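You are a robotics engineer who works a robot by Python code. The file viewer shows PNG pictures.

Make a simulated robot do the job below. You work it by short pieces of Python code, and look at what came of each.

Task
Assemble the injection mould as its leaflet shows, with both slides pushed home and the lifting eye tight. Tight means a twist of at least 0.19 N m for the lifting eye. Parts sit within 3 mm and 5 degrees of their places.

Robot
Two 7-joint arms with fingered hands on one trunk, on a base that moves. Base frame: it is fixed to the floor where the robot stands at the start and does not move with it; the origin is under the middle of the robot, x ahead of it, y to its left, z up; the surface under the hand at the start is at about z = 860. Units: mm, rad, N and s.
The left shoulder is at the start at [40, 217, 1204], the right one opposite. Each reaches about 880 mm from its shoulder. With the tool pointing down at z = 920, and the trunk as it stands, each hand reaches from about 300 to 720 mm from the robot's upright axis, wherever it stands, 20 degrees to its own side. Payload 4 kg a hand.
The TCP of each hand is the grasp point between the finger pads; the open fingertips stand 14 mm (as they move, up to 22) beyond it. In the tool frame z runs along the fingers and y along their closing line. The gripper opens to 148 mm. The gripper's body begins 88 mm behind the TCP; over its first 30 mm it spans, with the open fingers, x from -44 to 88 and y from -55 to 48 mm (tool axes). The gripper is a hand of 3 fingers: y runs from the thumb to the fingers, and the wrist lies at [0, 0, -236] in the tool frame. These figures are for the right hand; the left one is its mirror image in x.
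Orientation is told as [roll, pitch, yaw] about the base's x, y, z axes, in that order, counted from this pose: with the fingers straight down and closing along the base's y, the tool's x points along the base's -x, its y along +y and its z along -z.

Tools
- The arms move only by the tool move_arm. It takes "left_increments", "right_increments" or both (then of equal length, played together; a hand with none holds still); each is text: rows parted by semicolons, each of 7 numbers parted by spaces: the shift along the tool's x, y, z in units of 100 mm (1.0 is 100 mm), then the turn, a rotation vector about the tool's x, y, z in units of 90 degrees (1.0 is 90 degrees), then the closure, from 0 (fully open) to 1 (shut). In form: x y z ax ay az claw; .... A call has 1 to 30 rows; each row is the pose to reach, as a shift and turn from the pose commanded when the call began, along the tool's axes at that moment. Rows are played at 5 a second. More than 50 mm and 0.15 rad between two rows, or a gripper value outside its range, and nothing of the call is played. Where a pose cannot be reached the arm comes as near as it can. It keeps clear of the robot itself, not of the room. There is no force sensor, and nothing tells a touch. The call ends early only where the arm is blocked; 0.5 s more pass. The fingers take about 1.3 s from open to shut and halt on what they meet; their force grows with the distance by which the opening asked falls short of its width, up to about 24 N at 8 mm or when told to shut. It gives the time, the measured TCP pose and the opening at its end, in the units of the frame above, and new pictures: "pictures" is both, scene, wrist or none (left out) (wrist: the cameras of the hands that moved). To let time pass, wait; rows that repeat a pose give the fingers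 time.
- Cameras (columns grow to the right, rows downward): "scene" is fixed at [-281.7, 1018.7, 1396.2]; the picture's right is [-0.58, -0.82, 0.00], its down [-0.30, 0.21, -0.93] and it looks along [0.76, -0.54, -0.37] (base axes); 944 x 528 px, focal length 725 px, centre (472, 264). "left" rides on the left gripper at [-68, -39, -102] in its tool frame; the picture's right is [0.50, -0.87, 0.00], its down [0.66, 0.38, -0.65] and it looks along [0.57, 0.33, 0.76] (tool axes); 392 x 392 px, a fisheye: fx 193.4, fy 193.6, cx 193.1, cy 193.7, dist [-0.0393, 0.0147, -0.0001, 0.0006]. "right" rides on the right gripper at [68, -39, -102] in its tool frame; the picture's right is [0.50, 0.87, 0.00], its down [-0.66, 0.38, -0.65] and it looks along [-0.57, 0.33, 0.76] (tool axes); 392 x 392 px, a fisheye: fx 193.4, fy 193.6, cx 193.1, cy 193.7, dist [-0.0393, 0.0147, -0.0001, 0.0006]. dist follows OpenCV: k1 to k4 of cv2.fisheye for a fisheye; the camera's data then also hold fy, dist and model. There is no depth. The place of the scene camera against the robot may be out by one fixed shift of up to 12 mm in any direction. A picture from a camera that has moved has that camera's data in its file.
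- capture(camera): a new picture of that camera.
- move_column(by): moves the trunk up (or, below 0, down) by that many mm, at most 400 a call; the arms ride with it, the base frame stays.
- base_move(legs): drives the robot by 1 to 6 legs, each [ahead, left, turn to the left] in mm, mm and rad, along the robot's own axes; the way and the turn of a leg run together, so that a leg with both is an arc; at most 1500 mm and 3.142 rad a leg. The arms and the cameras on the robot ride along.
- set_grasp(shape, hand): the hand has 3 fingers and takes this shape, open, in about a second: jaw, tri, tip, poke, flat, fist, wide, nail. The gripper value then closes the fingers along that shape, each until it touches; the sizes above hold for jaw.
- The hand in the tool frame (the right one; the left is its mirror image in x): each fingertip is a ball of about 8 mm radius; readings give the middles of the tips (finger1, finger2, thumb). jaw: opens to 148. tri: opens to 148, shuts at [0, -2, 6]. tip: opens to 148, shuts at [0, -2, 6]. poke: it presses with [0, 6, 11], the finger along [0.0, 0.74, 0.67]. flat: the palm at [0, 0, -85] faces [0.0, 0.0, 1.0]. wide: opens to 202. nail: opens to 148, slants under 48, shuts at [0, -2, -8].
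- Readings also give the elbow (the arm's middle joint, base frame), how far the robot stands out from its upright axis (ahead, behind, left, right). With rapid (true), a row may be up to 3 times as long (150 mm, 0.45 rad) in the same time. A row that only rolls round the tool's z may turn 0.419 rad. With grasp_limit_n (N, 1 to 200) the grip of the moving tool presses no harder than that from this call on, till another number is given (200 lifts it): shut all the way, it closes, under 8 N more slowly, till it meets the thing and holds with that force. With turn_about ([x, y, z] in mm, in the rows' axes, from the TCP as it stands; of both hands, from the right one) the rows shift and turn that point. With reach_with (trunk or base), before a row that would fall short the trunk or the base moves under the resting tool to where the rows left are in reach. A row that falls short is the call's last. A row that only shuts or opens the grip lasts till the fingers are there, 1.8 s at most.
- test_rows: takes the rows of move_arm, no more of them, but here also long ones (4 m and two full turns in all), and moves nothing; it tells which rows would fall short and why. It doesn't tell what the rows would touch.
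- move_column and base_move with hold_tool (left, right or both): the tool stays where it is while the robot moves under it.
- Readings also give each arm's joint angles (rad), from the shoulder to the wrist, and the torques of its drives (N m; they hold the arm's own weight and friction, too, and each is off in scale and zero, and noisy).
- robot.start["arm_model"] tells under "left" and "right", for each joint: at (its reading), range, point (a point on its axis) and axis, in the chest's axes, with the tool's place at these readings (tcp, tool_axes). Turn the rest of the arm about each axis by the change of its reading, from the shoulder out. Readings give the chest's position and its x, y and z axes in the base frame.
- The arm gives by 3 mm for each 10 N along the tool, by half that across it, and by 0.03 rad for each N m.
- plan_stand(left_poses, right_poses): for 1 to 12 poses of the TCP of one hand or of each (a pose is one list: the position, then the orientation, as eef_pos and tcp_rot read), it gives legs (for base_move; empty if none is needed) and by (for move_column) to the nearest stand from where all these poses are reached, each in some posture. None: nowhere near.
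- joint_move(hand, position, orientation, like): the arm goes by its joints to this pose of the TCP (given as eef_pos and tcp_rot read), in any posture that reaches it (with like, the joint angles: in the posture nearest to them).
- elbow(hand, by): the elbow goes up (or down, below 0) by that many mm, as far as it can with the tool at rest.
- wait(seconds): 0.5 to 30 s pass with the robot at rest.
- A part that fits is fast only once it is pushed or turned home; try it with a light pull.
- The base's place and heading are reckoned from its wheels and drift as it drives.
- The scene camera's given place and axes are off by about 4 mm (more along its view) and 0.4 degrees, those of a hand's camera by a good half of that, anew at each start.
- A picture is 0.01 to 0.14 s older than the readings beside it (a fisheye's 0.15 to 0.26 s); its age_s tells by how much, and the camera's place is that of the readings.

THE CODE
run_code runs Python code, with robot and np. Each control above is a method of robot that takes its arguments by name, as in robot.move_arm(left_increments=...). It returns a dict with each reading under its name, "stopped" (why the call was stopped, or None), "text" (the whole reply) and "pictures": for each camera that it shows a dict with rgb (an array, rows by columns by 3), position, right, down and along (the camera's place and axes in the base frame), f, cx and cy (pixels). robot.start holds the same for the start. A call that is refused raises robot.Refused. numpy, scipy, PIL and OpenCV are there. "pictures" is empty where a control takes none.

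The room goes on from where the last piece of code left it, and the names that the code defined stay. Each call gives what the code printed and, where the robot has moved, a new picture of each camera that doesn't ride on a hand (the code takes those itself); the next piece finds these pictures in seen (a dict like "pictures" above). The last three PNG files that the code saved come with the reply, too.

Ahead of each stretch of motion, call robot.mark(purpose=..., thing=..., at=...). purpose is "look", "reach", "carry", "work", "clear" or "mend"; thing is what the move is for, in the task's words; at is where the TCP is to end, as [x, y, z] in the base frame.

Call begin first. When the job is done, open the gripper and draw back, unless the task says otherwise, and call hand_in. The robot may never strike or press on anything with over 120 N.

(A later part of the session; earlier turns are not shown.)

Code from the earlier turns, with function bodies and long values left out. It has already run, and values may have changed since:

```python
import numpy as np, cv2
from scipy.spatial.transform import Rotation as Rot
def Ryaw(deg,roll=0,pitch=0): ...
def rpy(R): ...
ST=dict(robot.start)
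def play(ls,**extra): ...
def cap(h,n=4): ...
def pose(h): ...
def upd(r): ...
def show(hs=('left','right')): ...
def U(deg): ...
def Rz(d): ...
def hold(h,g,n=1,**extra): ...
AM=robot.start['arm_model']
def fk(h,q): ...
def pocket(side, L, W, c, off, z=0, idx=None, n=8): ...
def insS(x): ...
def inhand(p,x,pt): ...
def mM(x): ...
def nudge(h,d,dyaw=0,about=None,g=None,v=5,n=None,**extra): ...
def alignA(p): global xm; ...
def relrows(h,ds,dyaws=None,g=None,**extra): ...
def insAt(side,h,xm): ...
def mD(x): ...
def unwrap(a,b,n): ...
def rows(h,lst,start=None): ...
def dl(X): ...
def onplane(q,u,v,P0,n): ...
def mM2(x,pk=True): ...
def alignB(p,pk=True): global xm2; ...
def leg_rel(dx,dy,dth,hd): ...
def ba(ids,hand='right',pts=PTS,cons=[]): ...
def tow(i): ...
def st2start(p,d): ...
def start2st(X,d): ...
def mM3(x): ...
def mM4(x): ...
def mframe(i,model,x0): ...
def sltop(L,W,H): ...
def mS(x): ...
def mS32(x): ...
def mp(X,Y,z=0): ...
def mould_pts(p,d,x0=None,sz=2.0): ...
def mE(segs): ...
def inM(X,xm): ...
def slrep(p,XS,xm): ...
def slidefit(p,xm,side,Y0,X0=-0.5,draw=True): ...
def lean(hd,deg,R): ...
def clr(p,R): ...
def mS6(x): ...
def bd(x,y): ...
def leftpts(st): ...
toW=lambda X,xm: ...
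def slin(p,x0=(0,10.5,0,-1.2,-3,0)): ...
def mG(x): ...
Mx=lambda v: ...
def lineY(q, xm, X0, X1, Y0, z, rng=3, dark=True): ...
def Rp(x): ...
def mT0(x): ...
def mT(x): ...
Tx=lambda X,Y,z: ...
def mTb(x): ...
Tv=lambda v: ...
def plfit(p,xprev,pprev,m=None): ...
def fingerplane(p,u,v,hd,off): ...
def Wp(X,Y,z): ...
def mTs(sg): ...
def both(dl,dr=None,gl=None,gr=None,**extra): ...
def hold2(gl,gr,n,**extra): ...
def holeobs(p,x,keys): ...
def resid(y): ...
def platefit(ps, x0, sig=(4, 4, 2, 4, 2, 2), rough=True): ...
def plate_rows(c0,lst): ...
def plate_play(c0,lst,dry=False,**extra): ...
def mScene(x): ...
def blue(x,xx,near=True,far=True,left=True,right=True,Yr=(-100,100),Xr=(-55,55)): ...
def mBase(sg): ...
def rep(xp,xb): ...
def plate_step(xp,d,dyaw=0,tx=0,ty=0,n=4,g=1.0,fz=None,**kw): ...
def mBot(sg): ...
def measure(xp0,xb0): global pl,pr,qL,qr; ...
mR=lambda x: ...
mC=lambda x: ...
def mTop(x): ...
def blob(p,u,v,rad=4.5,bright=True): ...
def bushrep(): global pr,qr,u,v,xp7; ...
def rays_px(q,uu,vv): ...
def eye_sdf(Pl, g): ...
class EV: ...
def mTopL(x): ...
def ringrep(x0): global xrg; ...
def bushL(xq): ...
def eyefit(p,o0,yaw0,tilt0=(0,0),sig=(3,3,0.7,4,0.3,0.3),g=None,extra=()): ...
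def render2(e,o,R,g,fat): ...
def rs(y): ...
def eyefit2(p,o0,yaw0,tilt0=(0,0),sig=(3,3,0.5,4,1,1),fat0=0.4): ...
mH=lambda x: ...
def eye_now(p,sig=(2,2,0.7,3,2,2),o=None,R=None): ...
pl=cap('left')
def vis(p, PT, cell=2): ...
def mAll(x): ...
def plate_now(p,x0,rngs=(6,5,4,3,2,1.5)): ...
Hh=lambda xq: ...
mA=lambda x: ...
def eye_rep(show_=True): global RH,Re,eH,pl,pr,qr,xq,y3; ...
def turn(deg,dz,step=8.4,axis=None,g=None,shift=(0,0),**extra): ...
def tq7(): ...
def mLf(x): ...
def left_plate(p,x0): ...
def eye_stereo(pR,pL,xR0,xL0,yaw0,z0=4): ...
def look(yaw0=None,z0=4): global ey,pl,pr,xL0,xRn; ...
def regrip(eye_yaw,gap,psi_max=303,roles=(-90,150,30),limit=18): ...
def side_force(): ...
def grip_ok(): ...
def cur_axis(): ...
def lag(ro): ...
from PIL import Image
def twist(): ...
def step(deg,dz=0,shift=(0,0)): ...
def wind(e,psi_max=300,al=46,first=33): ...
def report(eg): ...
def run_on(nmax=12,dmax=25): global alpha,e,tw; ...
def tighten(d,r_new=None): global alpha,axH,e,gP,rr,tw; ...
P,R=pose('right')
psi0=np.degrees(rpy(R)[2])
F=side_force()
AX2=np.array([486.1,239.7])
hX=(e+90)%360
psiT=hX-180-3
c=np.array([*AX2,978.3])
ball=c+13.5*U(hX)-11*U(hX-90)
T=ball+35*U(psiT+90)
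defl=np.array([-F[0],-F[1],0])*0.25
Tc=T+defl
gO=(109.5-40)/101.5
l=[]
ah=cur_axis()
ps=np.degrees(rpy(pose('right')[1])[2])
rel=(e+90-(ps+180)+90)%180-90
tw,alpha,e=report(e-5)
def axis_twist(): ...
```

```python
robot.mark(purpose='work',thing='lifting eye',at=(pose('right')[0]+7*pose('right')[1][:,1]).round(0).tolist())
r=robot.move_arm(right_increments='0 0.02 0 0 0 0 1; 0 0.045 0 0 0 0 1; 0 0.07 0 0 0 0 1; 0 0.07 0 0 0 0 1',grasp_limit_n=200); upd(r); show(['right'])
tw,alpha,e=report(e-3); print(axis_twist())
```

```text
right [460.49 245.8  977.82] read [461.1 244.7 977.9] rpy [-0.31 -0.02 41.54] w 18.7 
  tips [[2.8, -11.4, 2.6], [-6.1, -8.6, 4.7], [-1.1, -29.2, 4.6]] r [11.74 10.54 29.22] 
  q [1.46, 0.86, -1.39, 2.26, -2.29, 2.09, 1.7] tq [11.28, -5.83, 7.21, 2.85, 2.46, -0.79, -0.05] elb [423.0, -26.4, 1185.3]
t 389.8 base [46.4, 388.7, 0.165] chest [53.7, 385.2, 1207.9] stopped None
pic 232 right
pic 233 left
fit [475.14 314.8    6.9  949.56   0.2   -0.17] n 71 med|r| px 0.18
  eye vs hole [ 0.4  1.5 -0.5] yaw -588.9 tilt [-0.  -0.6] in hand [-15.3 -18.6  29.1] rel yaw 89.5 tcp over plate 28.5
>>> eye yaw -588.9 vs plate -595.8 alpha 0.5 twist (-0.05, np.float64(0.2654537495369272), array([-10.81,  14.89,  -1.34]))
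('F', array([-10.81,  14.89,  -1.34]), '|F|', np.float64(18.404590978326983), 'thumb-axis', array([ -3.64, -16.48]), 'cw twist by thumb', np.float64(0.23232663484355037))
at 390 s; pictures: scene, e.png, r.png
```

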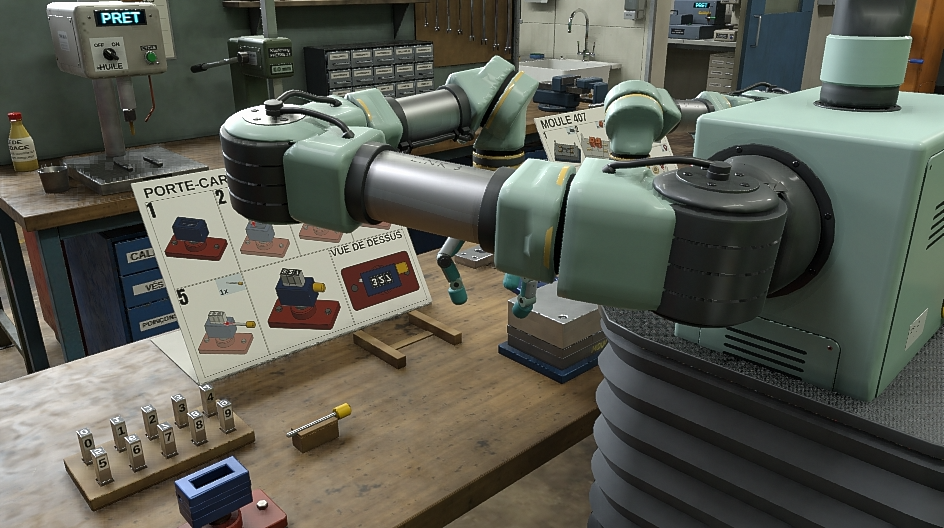

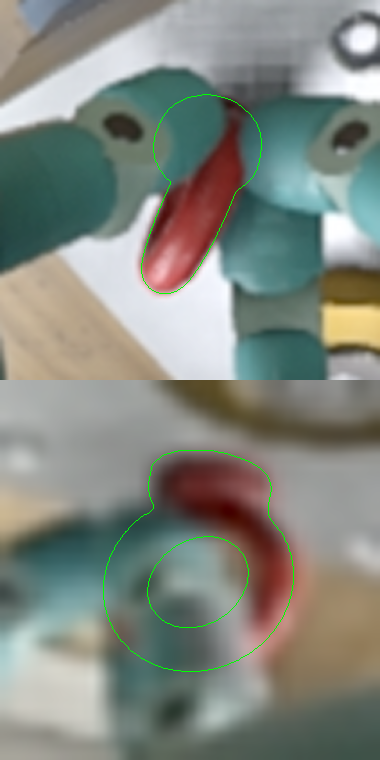

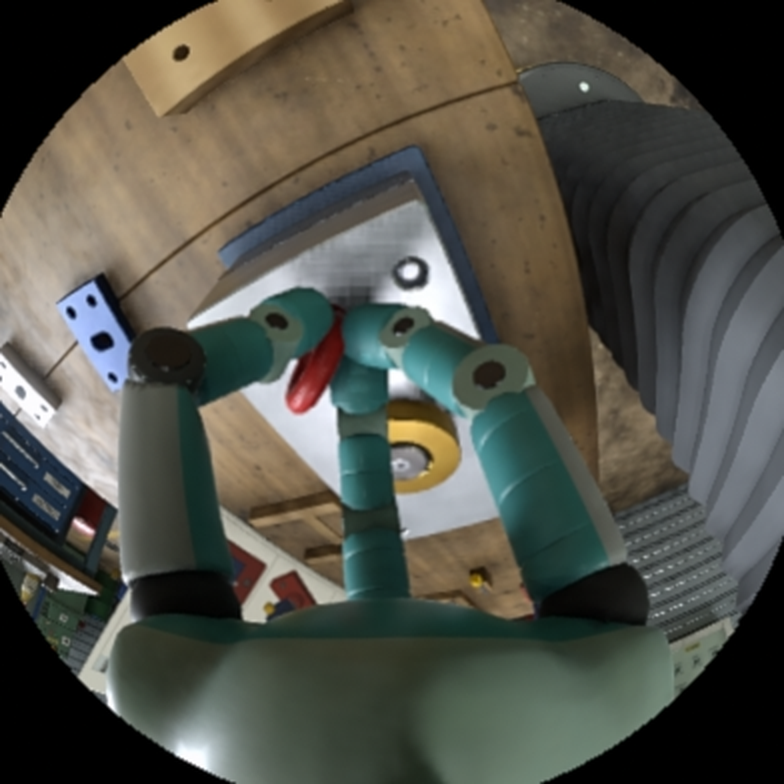

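```python
robot.mark(purpose='work',thing='lifting eye',at=(pose('right')[0]+7*pose('right')[1][:,1]).round(0).tolist())
P,R=pose('right'); dl=7*U(np.degrees(rpy(R)[2])+86)
turn(-5,0,axis=np.array([-0.5,-19,5.]),step=1.7,g=1.0,shift=tuple(dl[:2]))
tw,alpha,e=report(e-3); print(axis_twist())
```

```text
right [451.69 263.24 977.79] read [451.8 262.5 978.2] rpy [-0.22  0.05 37.2 ] w 0.0 
  tips [[-24.1, -19.6, -19.4], [18.8, -4.3, -9.5], [0.9, -6.3, -3.9]] r [31.06 19.29  6.36] 
  q [1.44, 0.82, -1.37, 2.27, -2.3, 2.11, 1.8] tq [12.83, 1.89, 6.27, -1.04, -0.01, 0.03, -0.01] elb [428.6, -16.1, 1180.2]
t 391.1 base [46.0, 389.4, 0.166] chest [49.4, 391.7, 1207.3] stopped None
pic 234 right
pic 235 left
fit [478.35 316.38   7.62 948.74  -0.05   0.12] n 72 med|r| px 0.15
  eye vs hole [-0.5  5.3  1.6] yaw -598.4 tilt [ 0.4 -0.6] in hand [-18.6 -34.1  27.5] rel yaw 84.4 tcp over plate 29.0
>>> eye yaw -598.4 vs plate -606.1 alpha 5.6 twist (-0.01, np.float64(-0.006107473143825258), array([-0.36,  0.36, -2.09]))
('F', array([-0.36,  0.36, -2.09]), '|F|', np.float64(0.5031580650889927), 'thumb-axis', array([-33.02,  13.06]), 'cw twist by thumb', np.float64(0.007124361908218431))
at 391 s; pictures: scene, e.png, r.png
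```

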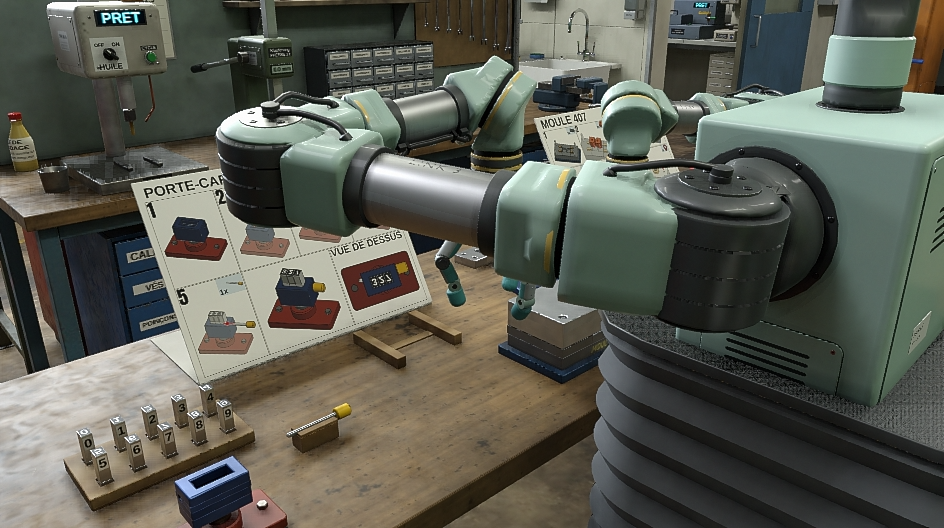

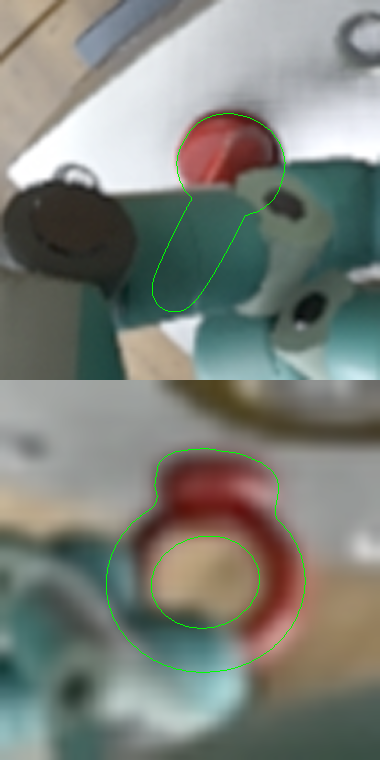

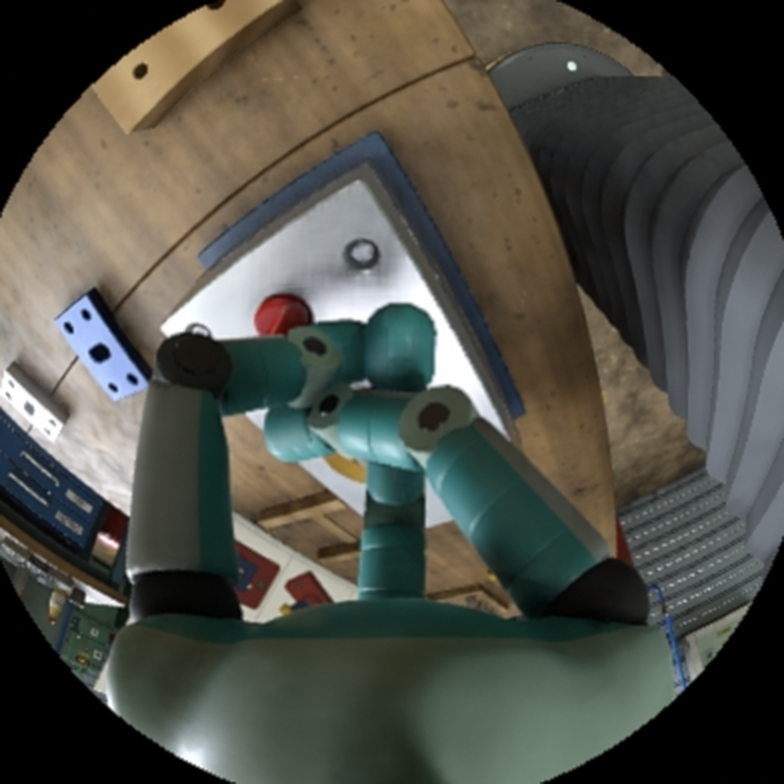

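```python
P,R=pose('right'); Z=np.array([0,0,1.])
l=[(P+6*Z,R,1.0),(P+20*Z,R,1.0),(P+36*Z,R,0.95),(P+48*Z,R,0.7),(P+54*Z,R,0.6),(P+55*Z,R,0.6)]
robot.mark(purpose='clear',thing='lifting eye',at=l[-1][0].round(0).tolist())
play({'right':l})
tw,alpha,e=report(e)
Image.fromarray(pl['rgb']).resize((784,784),Image.LANCZOS).save('l.png')
```

```text
right [ 453.81  259.97 1033.95] read [ 453.6  259.3 1034.4] rpy [-0.21  0.01 37.15] w 80.7 
  tips [[41.8, 23.3, 6.0], [-41.7, 23.5, 6.1], [0.0, -49.3, 6.7]] r [47.86 47.87 49.3 ] 
  q [1.57, 0.81, -1.32, 2.25, -2.2, 2.2, 1.76] tq [13.8, 0.81, 6.14, -1.81, -0.01, 0.14, -0.05] elb [431.8, -14.2, 1213.8]
t 392.9 base [46.4, 388.8, 0.165] chest [50.0, 389.5, 1206.8] stopped None
pic 236 right
pic 237 left
fit [475.79 314.48   7.32 949.16   0.21  -0.21] n 113 med|r| px 0.09
  eye vs hole [ 0.5  0.8 -0.2] yaw -599.5 tilt [ 0.8 -0.3] in hand [-14.  -34.2  85.4] rel yaw 83.4 tcp over plate 85.1
>>> eye yaw -599.5 vs plate -606.8 alpha 6.6 twist (-0.05, np.float64(-0.06837244398763581), array([-0.33, -0.36,  0.79]))
at 393 s; pictures: scene, e.png, r.png, l.png
```

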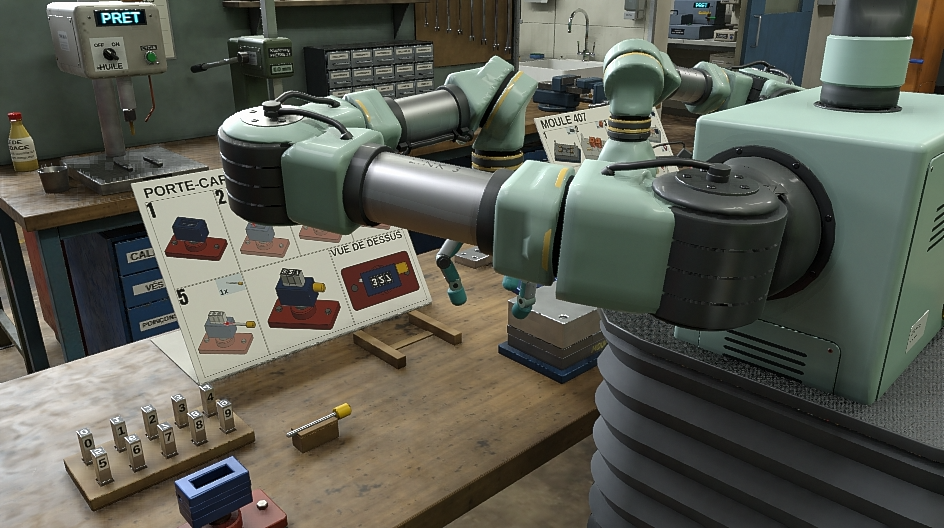

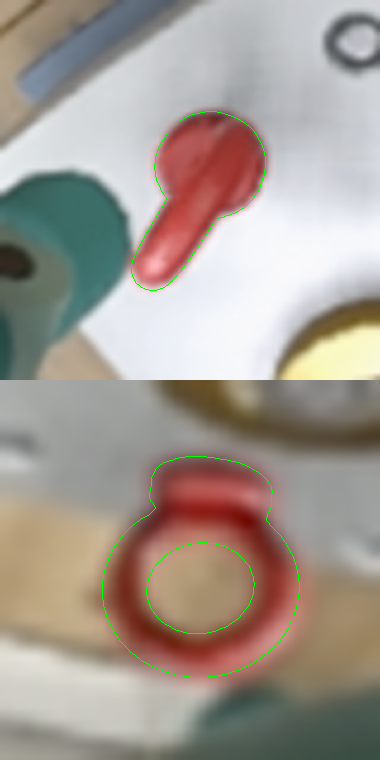

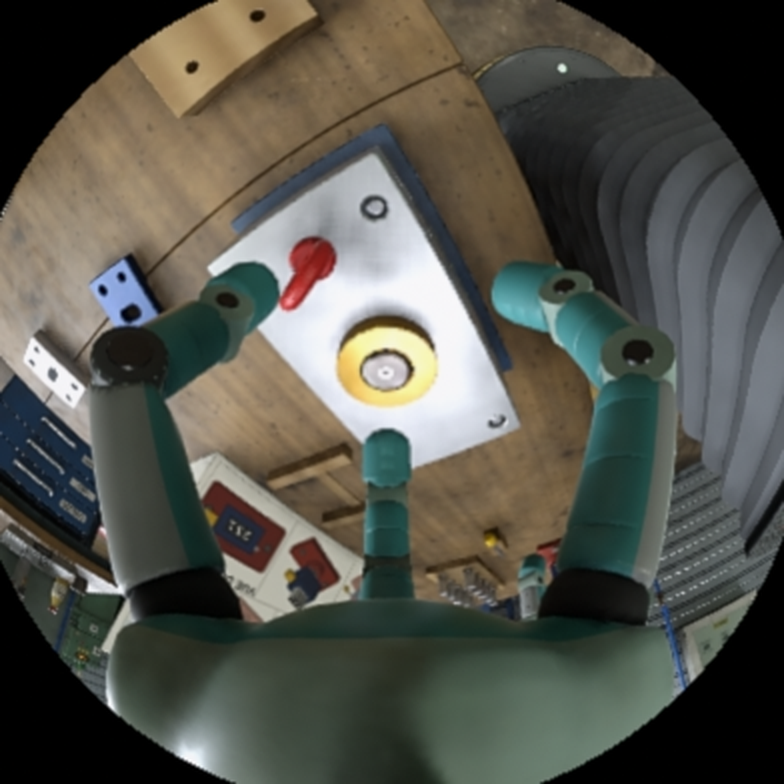

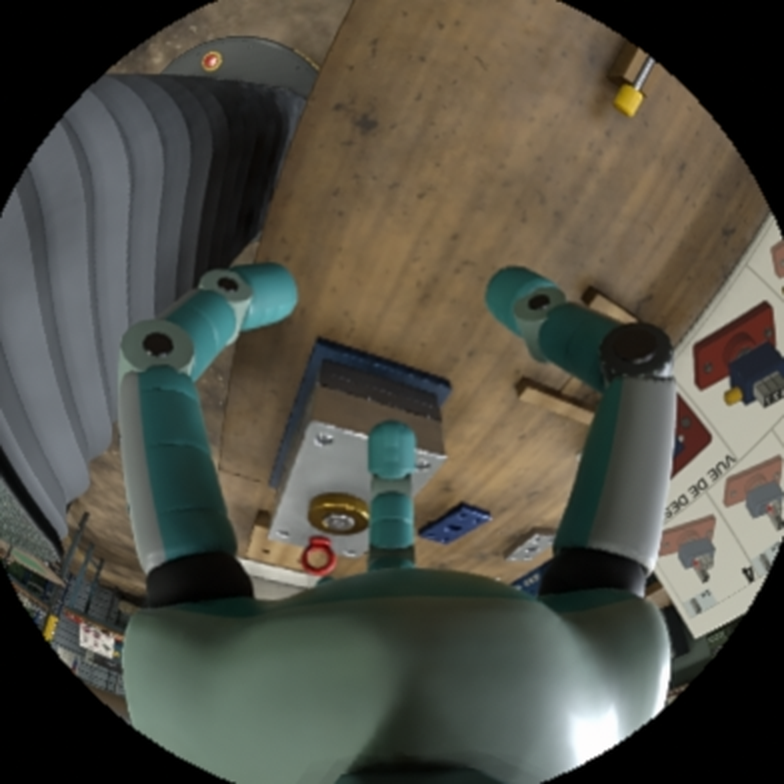

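```python
def Jac(qq):
    C=Rz(np.degrees(0.165)); m=AM['right']; R=np.eye(3); ax=[]
    for i in range(7):
        a=np.array(m['axis'][i],float); a/=np.linalg.norm(a); ax.append(R@a); R=R@Rot.from_rotvec(a*(qq[i]-m['at'][i])).as_matrix()
    p,B,pts=fk('right',qq); return np.array([C@np.cross(ax[i],p-pts[i])/1000 for i in range(7)])
J=Jac(np.array([1.46,0.86,-1.39,2.26,-2.29,2.09,1.7]))
dt=np.array([11.28,-5.83,7.21,2.85,2.46,-0.79,-0.05])-0.5*(np.array([12.74,0.61,6.45,-0.59,-0.04,0.15,0.04])+np.array([12.83,1.89,6.27,-1.04,-0.01,0.03,-0.01]))
for nm,ix in (('joints 1-4',[0,1,2,3]),('joints 1-6',[0,1,2,3,4,5])):
    Fx=np.linalg.lstsq(J[ix],dt[ix],rcond=None)[0]; print(nm,Fx,np.hypot(*Fx[:2]),'N ->',np.hypot(*Fx[:2])*0.0142,'N m')
P,R=pose('right'); T=np.array([405,215,1090.])
l=[(P+(T-P)*np.array([a,a,b]),R,g) for a,b,g in [(0.05,0.18,0.55),(0.25,0.52,0.45),(0.58,0.82,0.35),(0.88,0.97,0.27),(1,1,0.25)]]
tt=robot.test_rows(right_increments=rows('right',l))['text']; print(tt)
if 'short' not in tt:
    robot.mark(purpose='clear',thing='injection mould',at=T.tolist())
    play({'right':l})
pr=cap('right'); pl=cap('left'); sc=cap('scene')
Image.fromarray(pr['rgb']).resize((980,980),Image.LANCZOS).save('r.png')
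Image.fromarray(pl['rgb'][150:310,110:270]).resize((960,960),Image.LANCZOS).rotate(180).save('l.png')
Image.fromarray(sc['rgb'][265:395,470:630]).resize((1120,910),Image.LANCZOS).save('s.png')
```

```text
joints 1-4 [-12.3   17.29   1.26] 21.21879354829039 N -> 0.3013068683857235 N m
joints 1-6 [-11.67  17.24   0.89] 20.8194095269799 N -> 0.2956356152831146 N m
every row is in reach
right fingertips at the last pose, as now bent (base frame): [[357.0, 208.0, 1084.0], [424.0, 259.0, 1083.0], [434.0, 175.0, 1084.0]]
right [ 404.89  214.2  1089.63] read [ 403.8  213.4 1089.7] rpy [-0.26 -0.   37.13] w 147.4 
  tips [[72.5, 42.3, 5.0], [-72.2, 42.1, 5.4], [-0.1, -83.6, 5.2]] r [83.94 83.58 83.6 ] 
  q [1.69, 0.94, -1.2, 2.39, -2.03, 2.31, 1.75] tq [11.68, -0.47, 5.27, -2.7, 0.0, 0.17, -0.03] elb [399.8, -53.3, 1245.7]
t 394.5 base [46.4, 388.8, 0.165] chest [50.0, 389.2, 1206.8] stopped None
pic 238 right
pic 239 left
pic 240 scene
at 395 s; pictures: scene, r.png, l.png, s.png
```

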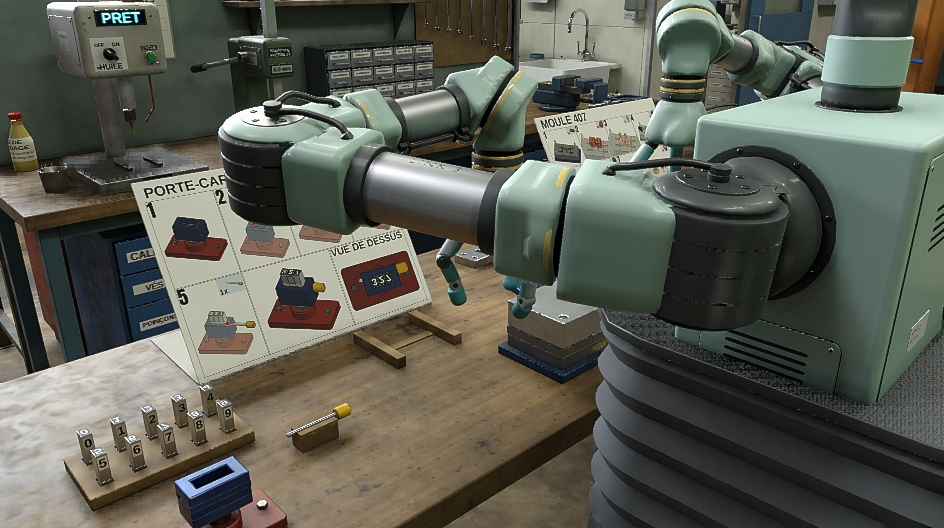

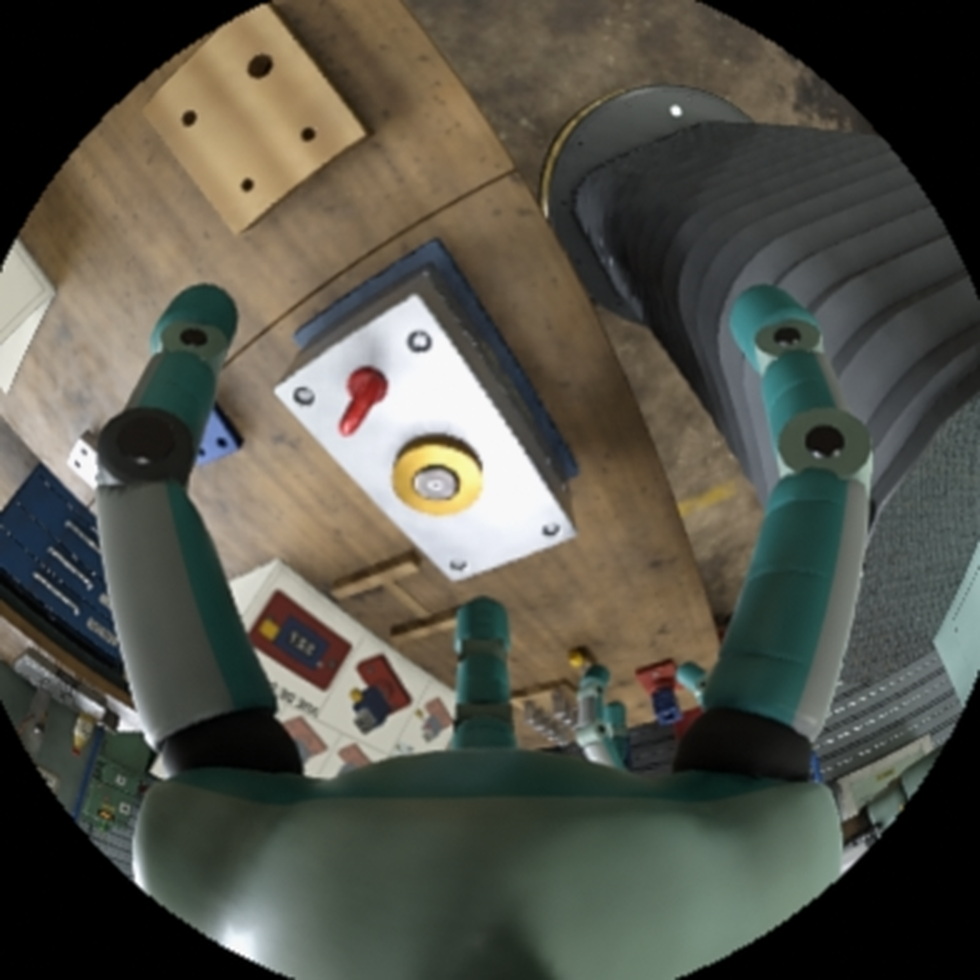

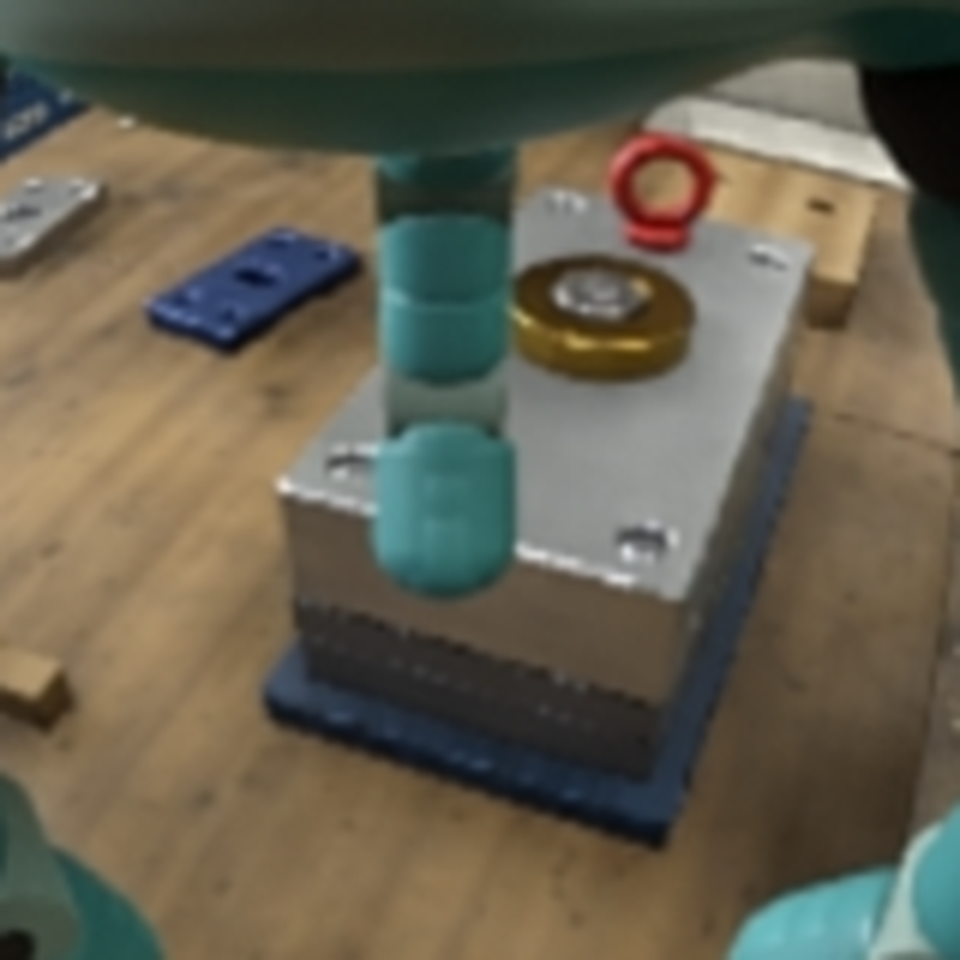

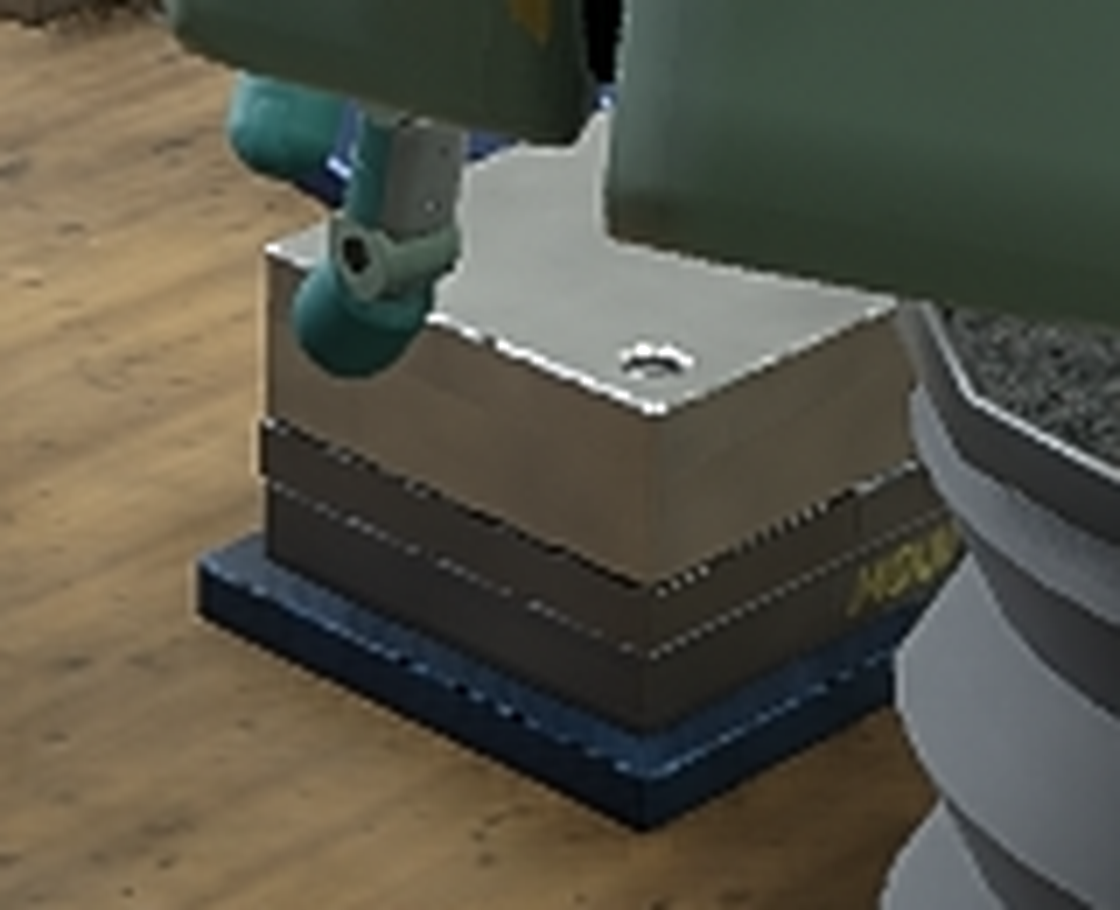

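Request:
hand_in()

```text
Handed in.
```

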